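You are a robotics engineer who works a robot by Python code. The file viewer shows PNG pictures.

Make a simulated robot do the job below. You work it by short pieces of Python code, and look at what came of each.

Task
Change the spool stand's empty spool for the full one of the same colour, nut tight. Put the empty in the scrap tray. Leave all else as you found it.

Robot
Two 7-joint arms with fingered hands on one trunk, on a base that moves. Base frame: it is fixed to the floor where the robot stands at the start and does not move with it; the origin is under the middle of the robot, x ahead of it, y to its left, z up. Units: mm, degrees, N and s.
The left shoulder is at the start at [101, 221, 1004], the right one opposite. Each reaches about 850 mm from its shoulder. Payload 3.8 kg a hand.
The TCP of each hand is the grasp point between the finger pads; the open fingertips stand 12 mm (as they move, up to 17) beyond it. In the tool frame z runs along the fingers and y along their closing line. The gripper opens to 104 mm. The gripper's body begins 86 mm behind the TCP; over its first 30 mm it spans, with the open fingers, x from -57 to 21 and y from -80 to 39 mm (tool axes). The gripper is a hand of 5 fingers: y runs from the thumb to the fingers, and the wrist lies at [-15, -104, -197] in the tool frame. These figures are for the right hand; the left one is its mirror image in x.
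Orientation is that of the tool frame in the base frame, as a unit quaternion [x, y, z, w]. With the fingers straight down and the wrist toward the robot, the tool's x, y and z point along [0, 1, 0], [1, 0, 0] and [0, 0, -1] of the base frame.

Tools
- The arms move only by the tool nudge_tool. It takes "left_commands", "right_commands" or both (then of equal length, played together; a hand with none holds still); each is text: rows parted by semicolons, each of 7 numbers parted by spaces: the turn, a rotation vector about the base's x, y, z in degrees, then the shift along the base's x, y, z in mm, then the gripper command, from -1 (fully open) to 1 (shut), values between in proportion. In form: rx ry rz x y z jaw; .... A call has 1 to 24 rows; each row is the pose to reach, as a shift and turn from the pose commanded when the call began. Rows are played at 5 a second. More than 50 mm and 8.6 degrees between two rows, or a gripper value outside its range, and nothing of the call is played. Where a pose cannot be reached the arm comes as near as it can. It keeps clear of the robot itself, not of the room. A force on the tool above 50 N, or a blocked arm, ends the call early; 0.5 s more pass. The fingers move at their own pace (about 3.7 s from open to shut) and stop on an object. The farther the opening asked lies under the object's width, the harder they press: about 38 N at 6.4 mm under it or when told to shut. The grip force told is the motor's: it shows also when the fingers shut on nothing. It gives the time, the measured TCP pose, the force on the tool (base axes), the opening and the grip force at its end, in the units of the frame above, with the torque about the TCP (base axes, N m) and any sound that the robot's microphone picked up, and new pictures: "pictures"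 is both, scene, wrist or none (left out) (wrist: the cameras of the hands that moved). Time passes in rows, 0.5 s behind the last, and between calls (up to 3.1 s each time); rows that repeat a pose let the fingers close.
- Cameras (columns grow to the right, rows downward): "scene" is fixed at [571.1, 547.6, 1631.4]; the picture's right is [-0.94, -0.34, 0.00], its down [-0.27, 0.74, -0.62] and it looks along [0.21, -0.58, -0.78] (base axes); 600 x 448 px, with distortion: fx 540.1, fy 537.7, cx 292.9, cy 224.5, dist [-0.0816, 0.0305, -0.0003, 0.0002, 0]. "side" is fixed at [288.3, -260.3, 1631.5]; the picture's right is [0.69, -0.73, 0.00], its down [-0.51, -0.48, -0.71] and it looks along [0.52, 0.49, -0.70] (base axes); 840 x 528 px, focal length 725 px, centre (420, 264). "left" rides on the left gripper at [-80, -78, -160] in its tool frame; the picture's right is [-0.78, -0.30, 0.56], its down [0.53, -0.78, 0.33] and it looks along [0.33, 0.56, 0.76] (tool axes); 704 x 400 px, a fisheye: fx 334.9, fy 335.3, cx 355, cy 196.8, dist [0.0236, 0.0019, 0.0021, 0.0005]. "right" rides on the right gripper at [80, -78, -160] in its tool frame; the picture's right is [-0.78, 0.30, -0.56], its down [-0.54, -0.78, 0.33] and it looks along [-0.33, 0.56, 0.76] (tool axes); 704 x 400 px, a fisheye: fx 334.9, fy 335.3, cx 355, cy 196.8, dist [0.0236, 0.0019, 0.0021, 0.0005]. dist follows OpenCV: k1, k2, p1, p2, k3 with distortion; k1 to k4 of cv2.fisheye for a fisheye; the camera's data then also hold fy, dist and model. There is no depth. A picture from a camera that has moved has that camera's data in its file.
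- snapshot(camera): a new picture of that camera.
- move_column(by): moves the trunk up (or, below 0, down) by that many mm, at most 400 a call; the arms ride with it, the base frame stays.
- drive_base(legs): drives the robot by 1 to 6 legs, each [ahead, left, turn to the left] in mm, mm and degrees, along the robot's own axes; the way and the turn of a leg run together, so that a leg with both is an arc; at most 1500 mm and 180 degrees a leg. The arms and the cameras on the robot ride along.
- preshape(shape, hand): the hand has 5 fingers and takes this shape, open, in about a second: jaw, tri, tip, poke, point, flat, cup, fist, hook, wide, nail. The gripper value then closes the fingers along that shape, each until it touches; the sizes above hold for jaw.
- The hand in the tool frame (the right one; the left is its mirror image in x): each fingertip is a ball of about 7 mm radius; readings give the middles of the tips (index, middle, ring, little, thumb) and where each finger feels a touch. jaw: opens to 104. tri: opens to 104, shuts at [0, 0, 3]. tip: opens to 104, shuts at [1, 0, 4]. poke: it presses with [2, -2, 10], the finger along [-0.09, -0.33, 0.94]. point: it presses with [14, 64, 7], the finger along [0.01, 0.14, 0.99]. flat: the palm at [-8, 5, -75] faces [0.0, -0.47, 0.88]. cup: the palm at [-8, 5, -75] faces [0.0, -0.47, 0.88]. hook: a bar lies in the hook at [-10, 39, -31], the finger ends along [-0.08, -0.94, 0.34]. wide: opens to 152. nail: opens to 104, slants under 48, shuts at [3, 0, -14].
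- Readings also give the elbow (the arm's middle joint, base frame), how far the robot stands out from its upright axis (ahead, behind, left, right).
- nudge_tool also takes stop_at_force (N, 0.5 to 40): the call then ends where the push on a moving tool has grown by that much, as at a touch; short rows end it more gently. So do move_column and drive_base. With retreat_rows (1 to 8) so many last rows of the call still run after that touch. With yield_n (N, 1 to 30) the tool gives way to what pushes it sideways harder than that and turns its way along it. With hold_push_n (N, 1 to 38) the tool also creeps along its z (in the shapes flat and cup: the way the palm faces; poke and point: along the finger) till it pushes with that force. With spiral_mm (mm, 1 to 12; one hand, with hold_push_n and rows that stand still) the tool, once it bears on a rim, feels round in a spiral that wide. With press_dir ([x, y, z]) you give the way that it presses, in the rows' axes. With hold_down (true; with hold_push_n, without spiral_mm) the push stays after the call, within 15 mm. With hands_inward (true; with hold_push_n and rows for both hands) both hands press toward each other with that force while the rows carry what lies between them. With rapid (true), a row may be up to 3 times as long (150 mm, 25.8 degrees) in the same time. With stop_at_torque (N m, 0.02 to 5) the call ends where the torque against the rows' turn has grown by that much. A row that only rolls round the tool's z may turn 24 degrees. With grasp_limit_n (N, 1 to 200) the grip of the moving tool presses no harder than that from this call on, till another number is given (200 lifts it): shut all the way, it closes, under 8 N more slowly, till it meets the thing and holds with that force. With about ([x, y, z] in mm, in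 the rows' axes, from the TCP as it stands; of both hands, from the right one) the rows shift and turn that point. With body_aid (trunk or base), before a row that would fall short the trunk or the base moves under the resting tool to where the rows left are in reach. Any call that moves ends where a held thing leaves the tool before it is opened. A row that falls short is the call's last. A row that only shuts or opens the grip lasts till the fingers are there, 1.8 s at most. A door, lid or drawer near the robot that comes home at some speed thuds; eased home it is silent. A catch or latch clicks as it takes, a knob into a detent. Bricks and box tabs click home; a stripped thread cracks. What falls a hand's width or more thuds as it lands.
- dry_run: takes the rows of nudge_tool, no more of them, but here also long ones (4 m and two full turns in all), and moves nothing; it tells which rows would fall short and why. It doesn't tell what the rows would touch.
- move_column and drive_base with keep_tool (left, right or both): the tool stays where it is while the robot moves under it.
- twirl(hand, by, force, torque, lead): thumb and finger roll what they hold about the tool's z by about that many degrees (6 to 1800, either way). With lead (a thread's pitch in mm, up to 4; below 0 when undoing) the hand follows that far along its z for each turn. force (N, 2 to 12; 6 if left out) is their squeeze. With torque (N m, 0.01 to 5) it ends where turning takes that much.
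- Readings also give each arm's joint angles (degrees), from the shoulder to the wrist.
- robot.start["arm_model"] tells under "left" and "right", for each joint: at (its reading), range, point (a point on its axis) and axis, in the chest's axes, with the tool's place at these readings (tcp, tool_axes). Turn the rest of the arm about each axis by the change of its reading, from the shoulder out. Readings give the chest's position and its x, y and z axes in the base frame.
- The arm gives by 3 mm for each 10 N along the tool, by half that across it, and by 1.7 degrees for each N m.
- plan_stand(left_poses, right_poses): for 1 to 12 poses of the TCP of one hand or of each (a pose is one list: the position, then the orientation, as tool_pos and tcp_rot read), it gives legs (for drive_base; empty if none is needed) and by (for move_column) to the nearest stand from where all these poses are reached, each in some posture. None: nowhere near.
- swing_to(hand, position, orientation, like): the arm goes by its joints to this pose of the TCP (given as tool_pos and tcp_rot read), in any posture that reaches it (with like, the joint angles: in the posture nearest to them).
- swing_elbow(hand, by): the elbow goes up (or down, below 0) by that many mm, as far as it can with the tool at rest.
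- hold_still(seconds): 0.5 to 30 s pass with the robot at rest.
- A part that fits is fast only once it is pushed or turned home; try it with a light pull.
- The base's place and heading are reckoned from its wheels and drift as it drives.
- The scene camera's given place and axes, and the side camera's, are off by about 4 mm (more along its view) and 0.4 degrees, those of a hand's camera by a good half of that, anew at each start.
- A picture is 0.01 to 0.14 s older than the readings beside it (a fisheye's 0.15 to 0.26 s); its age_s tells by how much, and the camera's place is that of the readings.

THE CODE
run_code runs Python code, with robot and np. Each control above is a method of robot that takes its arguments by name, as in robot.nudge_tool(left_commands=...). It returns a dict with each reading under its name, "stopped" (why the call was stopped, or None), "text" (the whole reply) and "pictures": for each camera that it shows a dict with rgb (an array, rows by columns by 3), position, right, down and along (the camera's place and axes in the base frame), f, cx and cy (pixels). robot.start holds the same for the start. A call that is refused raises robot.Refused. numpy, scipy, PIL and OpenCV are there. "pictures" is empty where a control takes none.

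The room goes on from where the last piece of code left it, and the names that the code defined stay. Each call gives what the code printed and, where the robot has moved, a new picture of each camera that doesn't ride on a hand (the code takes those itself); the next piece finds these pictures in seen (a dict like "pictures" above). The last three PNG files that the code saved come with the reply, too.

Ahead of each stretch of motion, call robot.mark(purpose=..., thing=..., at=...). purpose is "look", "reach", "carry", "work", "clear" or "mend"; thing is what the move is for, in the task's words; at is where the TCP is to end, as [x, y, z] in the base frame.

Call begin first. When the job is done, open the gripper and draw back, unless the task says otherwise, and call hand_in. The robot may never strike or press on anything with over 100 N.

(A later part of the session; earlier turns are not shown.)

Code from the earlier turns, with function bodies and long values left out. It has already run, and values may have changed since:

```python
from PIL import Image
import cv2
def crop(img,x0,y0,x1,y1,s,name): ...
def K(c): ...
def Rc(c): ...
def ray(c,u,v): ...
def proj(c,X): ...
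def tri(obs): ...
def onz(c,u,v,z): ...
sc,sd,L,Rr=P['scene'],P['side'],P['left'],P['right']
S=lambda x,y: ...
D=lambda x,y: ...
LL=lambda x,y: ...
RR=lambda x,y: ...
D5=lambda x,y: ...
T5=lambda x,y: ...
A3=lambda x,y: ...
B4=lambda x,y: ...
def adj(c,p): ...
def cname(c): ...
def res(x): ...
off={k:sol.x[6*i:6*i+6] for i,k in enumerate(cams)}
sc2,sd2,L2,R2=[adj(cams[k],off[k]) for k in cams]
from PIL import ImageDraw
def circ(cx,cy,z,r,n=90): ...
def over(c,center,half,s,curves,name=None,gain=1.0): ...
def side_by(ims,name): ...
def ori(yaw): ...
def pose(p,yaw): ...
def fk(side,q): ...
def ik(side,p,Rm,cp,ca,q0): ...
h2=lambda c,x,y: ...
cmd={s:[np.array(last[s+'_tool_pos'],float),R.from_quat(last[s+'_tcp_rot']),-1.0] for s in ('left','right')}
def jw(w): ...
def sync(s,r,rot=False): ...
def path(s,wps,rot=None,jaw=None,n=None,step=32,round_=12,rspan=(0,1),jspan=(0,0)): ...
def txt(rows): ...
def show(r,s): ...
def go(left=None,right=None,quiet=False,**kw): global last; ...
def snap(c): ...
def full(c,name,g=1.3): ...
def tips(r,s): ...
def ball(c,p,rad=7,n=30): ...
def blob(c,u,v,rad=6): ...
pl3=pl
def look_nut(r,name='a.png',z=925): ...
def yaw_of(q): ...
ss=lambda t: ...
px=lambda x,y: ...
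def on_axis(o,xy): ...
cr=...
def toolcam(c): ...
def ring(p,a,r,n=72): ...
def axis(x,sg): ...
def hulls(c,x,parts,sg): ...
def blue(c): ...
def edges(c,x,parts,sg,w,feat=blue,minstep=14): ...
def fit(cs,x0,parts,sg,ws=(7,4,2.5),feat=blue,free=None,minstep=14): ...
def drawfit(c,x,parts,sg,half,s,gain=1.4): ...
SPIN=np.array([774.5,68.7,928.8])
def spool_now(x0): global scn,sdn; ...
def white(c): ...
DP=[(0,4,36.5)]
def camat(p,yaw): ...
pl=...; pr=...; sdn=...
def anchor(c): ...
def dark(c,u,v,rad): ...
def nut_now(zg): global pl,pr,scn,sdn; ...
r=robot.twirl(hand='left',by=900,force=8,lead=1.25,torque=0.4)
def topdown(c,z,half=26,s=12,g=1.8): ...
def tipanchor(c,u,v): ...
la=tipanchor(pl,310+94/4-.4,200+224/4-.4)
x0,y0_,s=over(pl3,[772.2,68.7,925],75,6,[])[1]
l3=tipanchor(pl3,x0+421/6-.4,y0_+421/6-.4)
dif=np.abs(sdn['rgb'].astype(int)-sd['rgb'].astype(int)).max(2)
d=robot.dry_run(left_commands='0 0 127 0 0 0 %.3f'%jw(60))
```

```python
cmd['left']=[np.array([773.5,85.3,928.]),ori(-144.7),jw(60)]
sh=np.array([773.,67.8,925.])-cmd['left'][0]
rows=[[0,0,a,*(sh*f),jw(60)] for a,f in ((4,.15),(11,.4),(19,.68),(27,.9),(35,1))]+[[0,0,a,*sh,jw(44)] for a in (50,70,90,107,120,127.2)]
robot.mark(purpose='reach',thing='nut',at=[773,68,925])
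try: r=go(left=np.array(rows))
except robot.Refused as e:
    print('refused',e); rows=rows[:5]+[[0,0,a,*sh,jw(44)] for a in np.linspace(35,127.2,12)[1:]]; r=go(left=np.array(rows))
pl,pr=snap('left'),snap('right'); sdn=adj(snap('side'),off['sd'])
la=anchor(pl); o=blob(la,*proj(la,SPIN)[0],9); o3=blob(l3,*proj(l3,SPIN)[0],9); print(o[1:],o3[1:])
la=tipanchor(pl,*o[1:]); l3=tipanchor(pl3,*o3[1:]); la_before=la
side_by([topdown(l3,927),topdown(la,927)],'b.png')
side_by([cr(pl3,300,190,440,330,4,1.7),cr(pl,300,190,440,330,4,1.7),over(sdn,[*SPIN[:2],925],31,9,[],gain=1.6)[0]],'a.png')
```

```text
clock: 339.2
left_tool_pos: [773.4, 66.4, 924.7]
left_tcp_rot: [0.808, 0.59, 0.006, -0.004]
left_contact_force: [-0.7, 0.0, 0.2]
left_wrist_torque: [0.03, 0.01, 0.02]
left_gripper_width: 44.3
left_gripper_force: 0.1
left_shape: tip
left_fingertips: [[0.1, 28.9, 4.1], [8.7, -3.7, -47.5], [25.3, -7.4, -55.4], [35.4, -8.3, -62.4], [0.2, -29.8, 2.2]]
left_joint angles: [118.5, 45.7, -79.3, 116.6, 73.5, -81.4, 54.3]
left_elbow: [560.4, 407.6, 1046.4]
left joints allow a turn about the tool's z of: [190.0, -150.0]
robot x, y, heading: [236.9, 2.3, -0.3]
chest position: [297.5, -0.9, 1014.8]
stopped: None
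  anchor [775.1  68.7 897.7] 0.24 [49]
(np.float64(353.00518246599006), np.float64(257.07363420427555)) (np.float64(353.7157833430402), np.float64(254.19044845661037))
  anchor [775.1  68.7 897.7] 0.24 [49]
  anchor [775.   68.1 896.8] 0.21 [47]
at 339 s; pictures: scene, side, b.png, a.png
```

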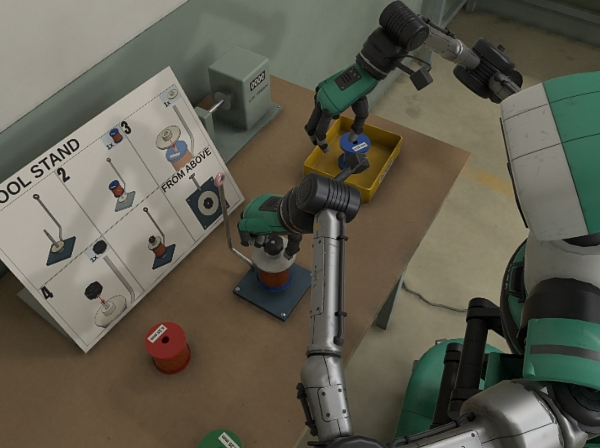

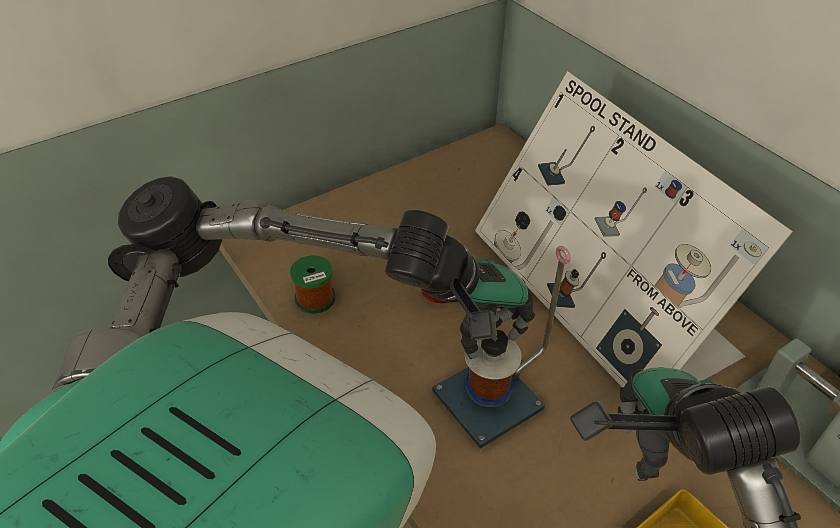

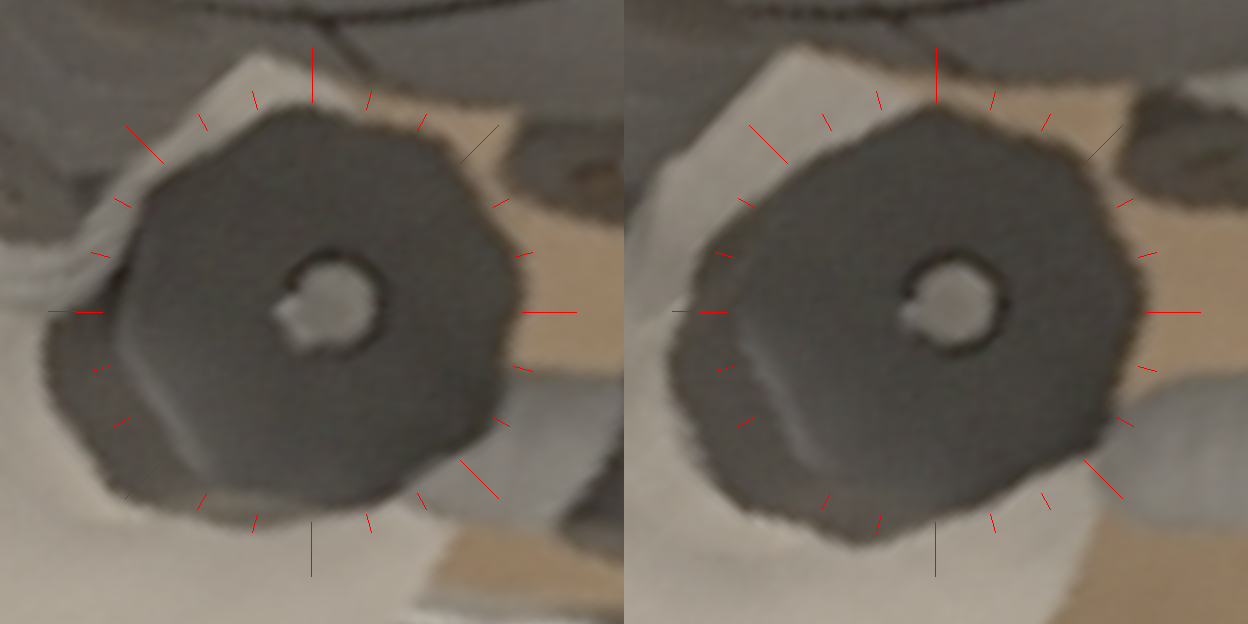

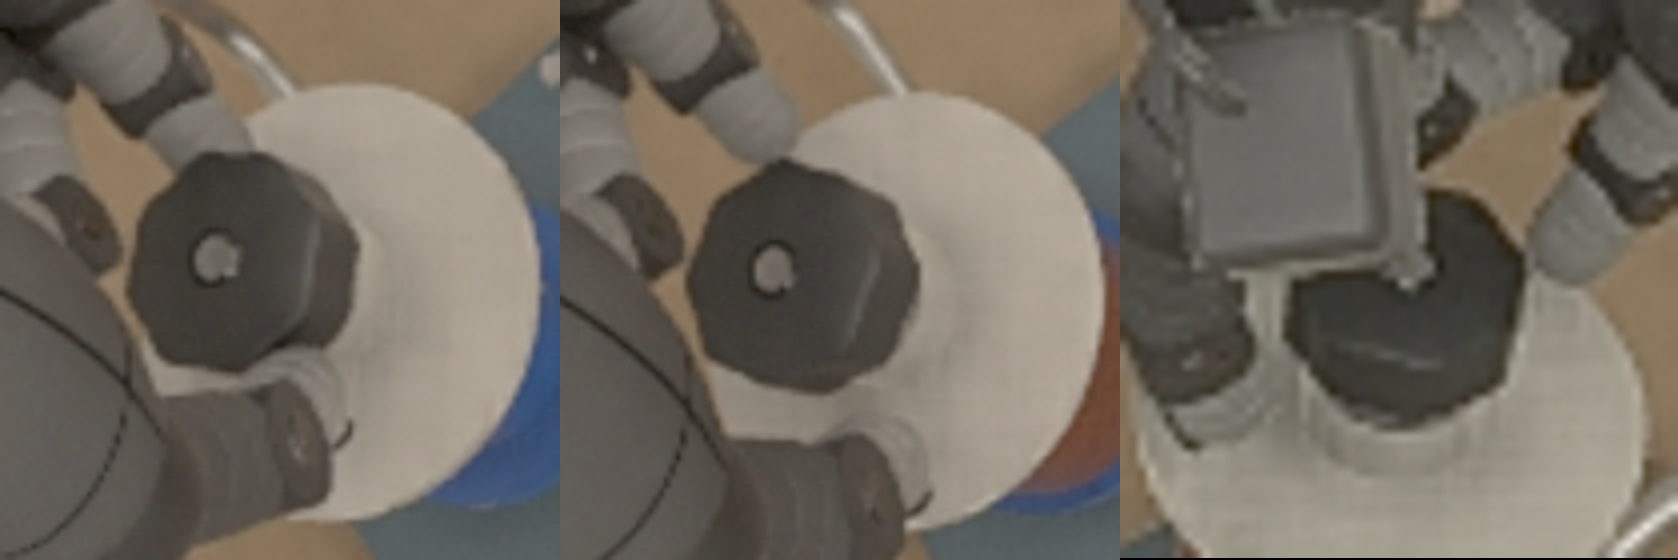

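```python
robot.mark(purpose='work',thing='nut',at=[773,68,925])
r=go(left=np.array([[0,0,0,0,0,0,1.0]]*2),grasp_limit_n=32,quiet=True)
print(r['left_gripper_width'],r['left_gripper_force'],r['left_contact_force'],r['left_wrist_torque'],r.get('left_touch'),r['left_fingertips'])
rows=np.array([[0,0,-1.5*i,0,0,0,1] for i in range(1,17)])
r=go(left=rows,stop_at_torque=0.4); print(yaw_of(r['left_tcp_rot']))
pl=snap('left'); la=anchor(pl); o=blob(la,*proj(la,SPIN)[0],9); la=tipanchor(pl,*o[1:])
side_by([topdown(la_before,927),topdown(la,927),cr(pl,300,190,440,330,4,1.7)],'b.png')
```

```text
24.5 32.0 [-0.7, -2.7, 1.0] [-0.03, 0.01, -0.03] [[1.1, 16.1, 2.4], None, None, None, [0.4, -16.8, 3.2]] [[0.2, 20.0, 3.9], [8.2, -4.7, -54.1], [25.1, -7.6, -61.8], [35.6, -7.9, -66.7], [-1.4, -20.8, 2.1]]
clock: 345.2
left_tool_pos: [772.2, 67.4, 924.3]
left_tcp_rot: [0.91, 0.414, 0.009, -0.003]
left_contact_force: [-0.8, -2.1, 1.3]
left_wrist_torque: [-0.02, -0.05, 0.28]
left_gripper_width: 24.2
left_gripper_force: 31.7
left_shape: tip
left_fingertips: [[0.2, 19.8, 2.4], [8.2, -2.1, -58.6], [25.1, -4.5, -65.9], [37.1, -6.3, -70.7], [0.9, -17.7, 2.2]]
left_touch: [[0.3, 16.8, 2.8], -, -, -, [-0.4, -13.6, 2.7]]
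left_joint angles: [114.8, 49.6, -76.4, 113.7, 84.7, -71.5, 25.4]
left_elbow: [548.0, 424.6, 1031.2]
left joints allow a turn about the tool's z of: [160.0, -180.0]
robot x, y, heading: [236.9, 2.3, -0.3]
chest position: [298.7, -1.1, 1015.0]
stopped: None
-41.07522371103856
  anchor [775.9  67.4 898.2] 0.24 [50]
  anchor [775.9  67.4 898.2] 0.24 [50]
at 345 s; pictures: scene, side, b.png
```

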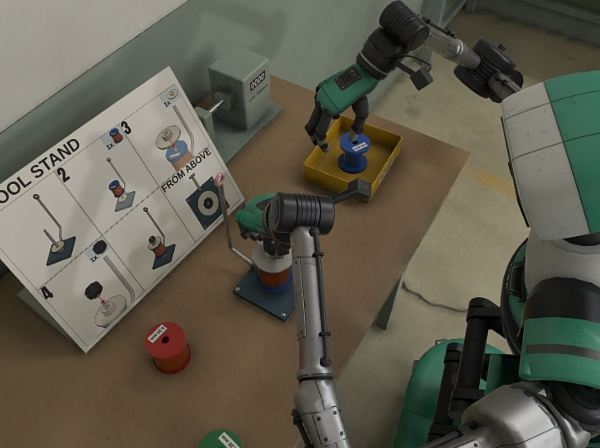

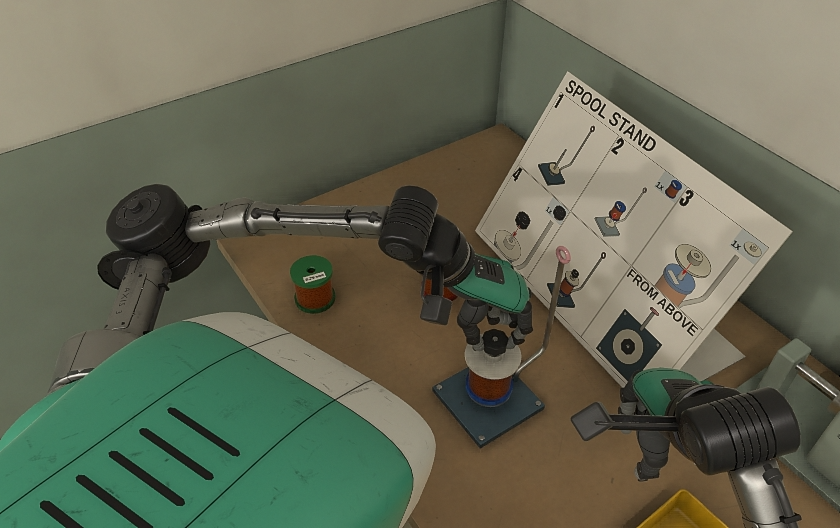

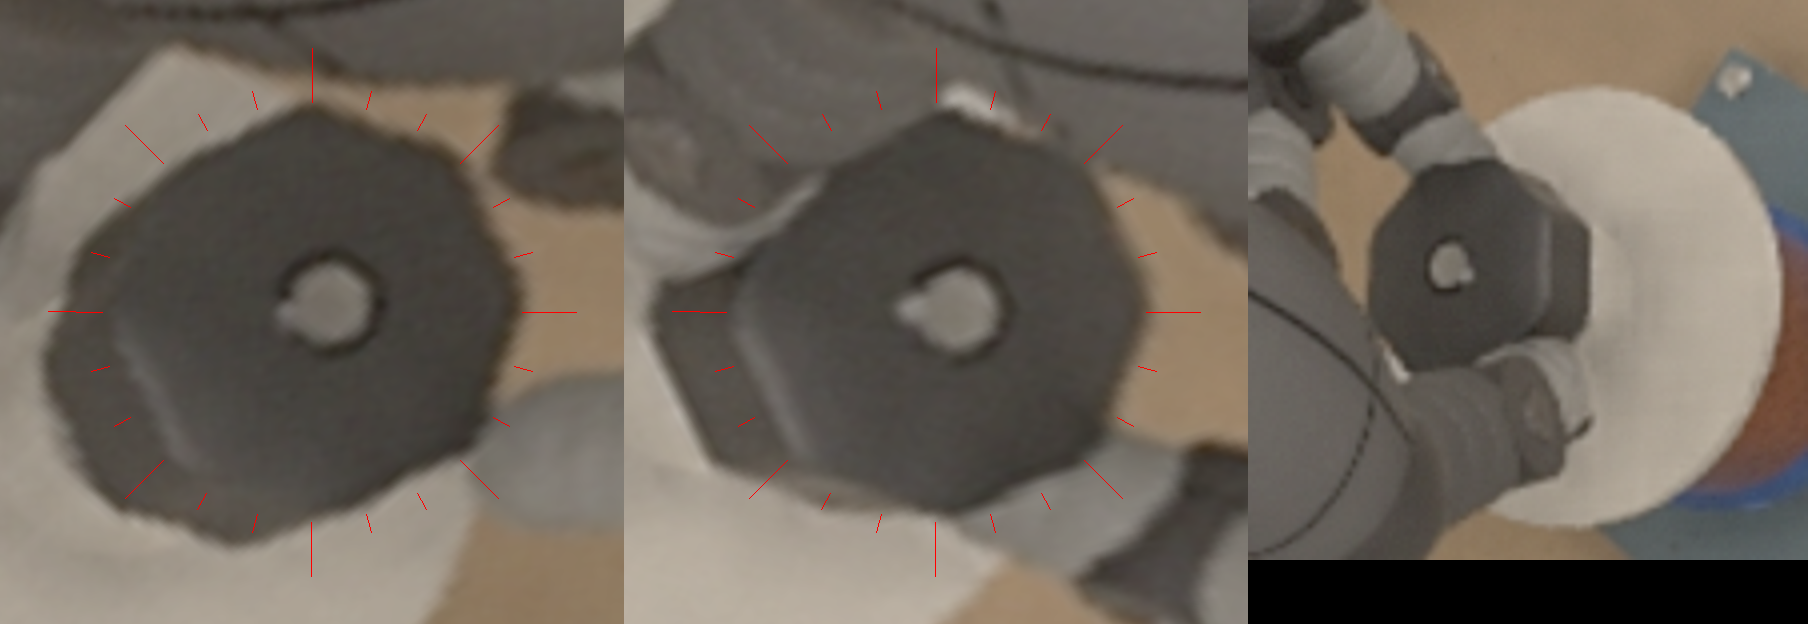

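```python
robot.mark(purpose='clear',thing='nut',at=[690,260,1020])
r=go(left=np.array([[0,0,0,0,0,0,jw(50)]]),quiet=True); print(r['left_gripper_width'],r['left_contact_force'],r.get('left_touch'))
c0=cmd['left'][0].copy()
lr=path('left',[[c0[0],c0[1],985],[700,270,1015]],rot=ori(-20),jaw=-1,jspan=(0.2,0.2),n=14,rspan=(0.2,1))
rr=path('right',[[680,-210,1020]],rot=ori(20),jaw=-1,n=14)
r=go(left=lr,right=rr)
pl,pr=snap('left'),snap('right'); scn=adj(snap('scene'),off['sc']); sdn=adj(snap('side'),off['sd'])
side_by([over(c,[*SPIN[:2],885],55,7,[],gain=1.3)[0] for c in (sd2,sdn)],'b.png')
xd,e,n=fit([scn,sdn],[774.5,68.7,898,0,0],DP,-1,ws=(3,2),feat=white,free=[0,1,2]); print('disc',xd.round(2))
NP=[(1,12,16)]; dk=lambda c:-c['rgb'].astype(float).mean(2)
for cs in ([sc2,sd2],[scn,sdn]): print('nut',fit(cs,[774.5,68.7,928,0,0],NP,-1,ws=(3,2),feat=dk,free=[0,1,2])[0].round(2))
```

```text
50.2 [-0.6, -0.4, -0.1] None
clock: 350.1
left_tool_pos: [700.1, 269.0, 1014.8]
left_tcp_rot: [0.82, 0.572, 0.006, -0.004]
left_contact_force: [0.1, 1.3, -0.6]
left_wrist_torque: [0.0, 0.0, 0.03]
left_gripper_width: 91.9
left_gripper_force: 0.0
left_shape: tip
left_fingertips: [[-1.5, 58.0, 2.6], [9.2, -4.3, -47.0], [24.8, -7.2, -55.6], [35.3, -7.9, -62.1], [-0.2, -60.6, 0.3]]
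left_joint angles: [121.3, 81.1, -63.1, 121.8, 97.8, -88.0, 23.6]
left_elbow: [402.9, 503.1, 1031.8]
right_tool_pos: [679.5, -211.6, 1021.2]
right_tcp_rot: [0.573, 0.819, 0.001, 0.002]
right_contact_force: [-0.1, -0.1, 0.2]
right_wrist_torque: [0.0, 0.0, -0.03]
right_gripper_width: 97.1
right_gripper_force: 0.1
right_shape: tri
right_fingertips: [[9.2, 56.8, 3.9], [-8.4, 59.0, 4.6], [-25.2, -7.2, -55.4], [-37.0, -7.4, -61.9], [-0.2, -59.4, 1.3]]
right_joint angles: [100.5, 66.8, -36.7, 126.6, 91.5, -99.3, 36.5]
right_elbow: [464.3, -483.5, 1007.7]
left joints allow a turn about the tool's z of: [100.0, -90.0]
right joints allow a turn about the tool's z of: [90.0, -150.0]
robot x, y, heading: [236.9, 2.3, -0.3]
chest position: [297.3, -0.3, 1017.2]
stopped: None
disc [774.05  68.52 898.19   0.     0.  ]
nut [774.57  68.72 928.45   0.     0.  ]
nut [774.56  68.78 928.49   0.     0.  ]
at 351 s; pictures: scene, side, b.png
```

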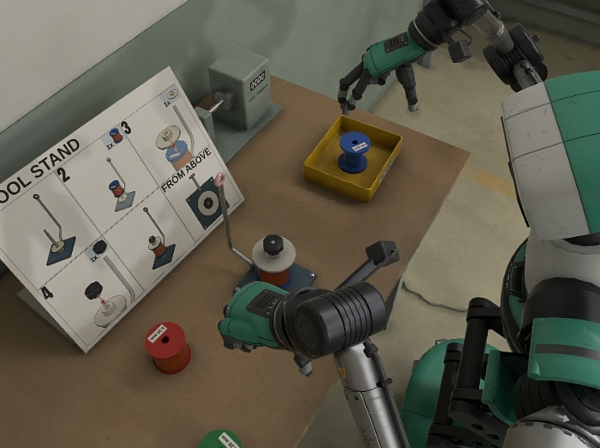

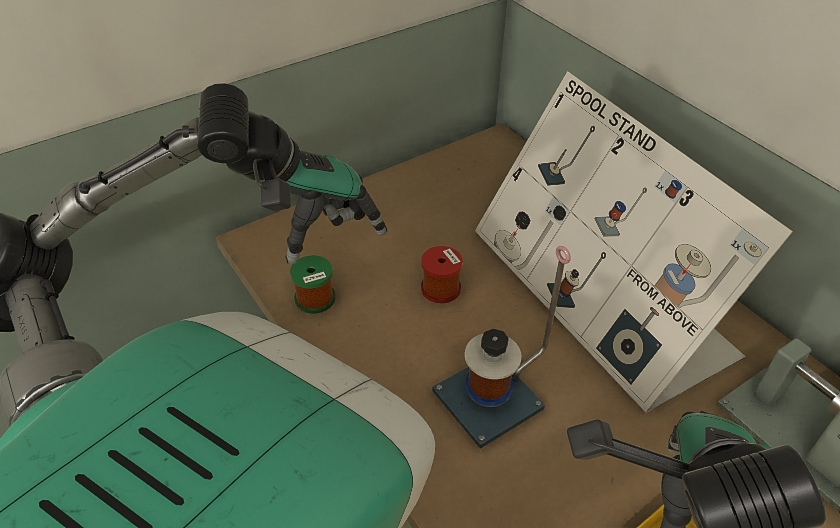

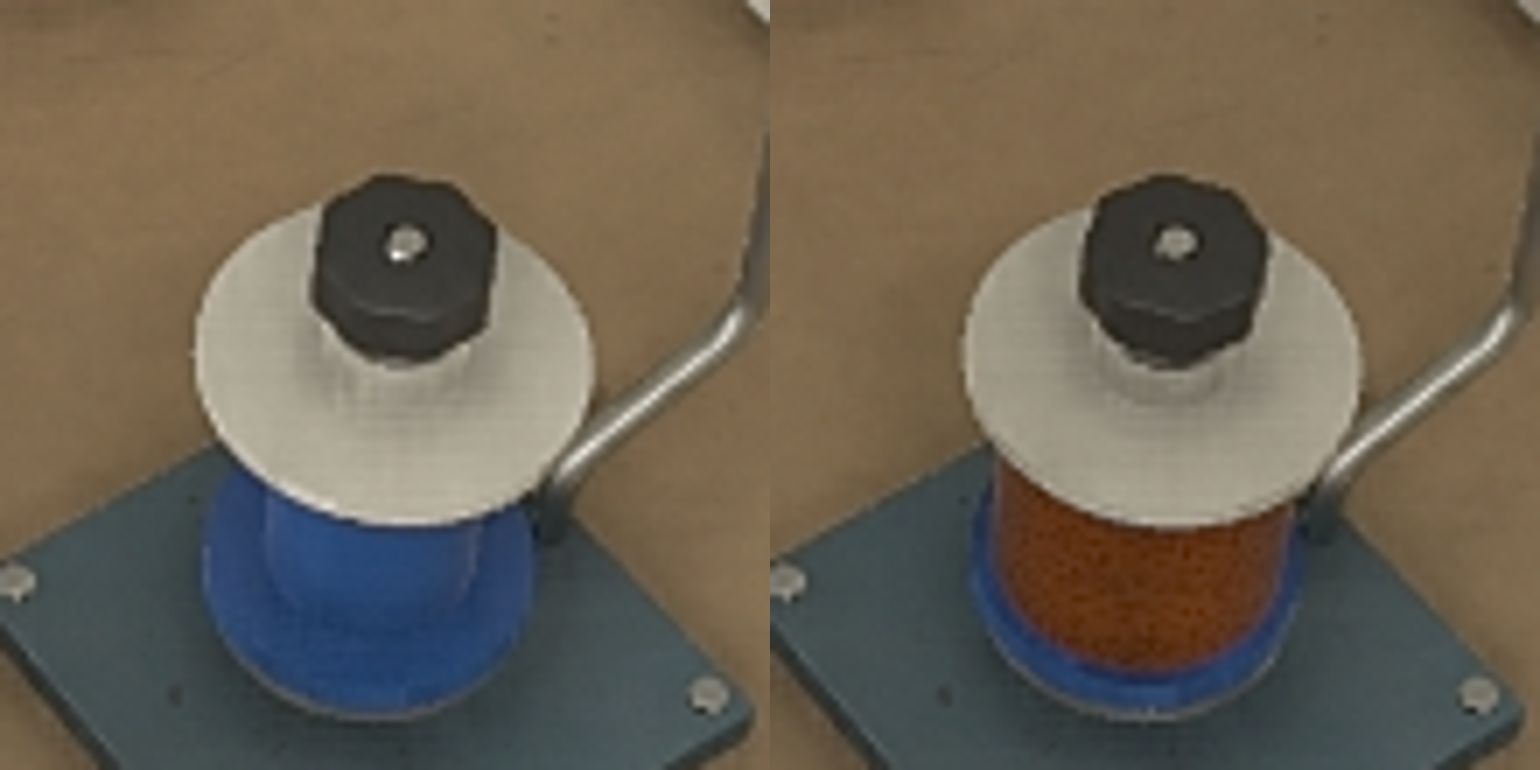

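Request:
hand_in()

```text
Handed in.
```

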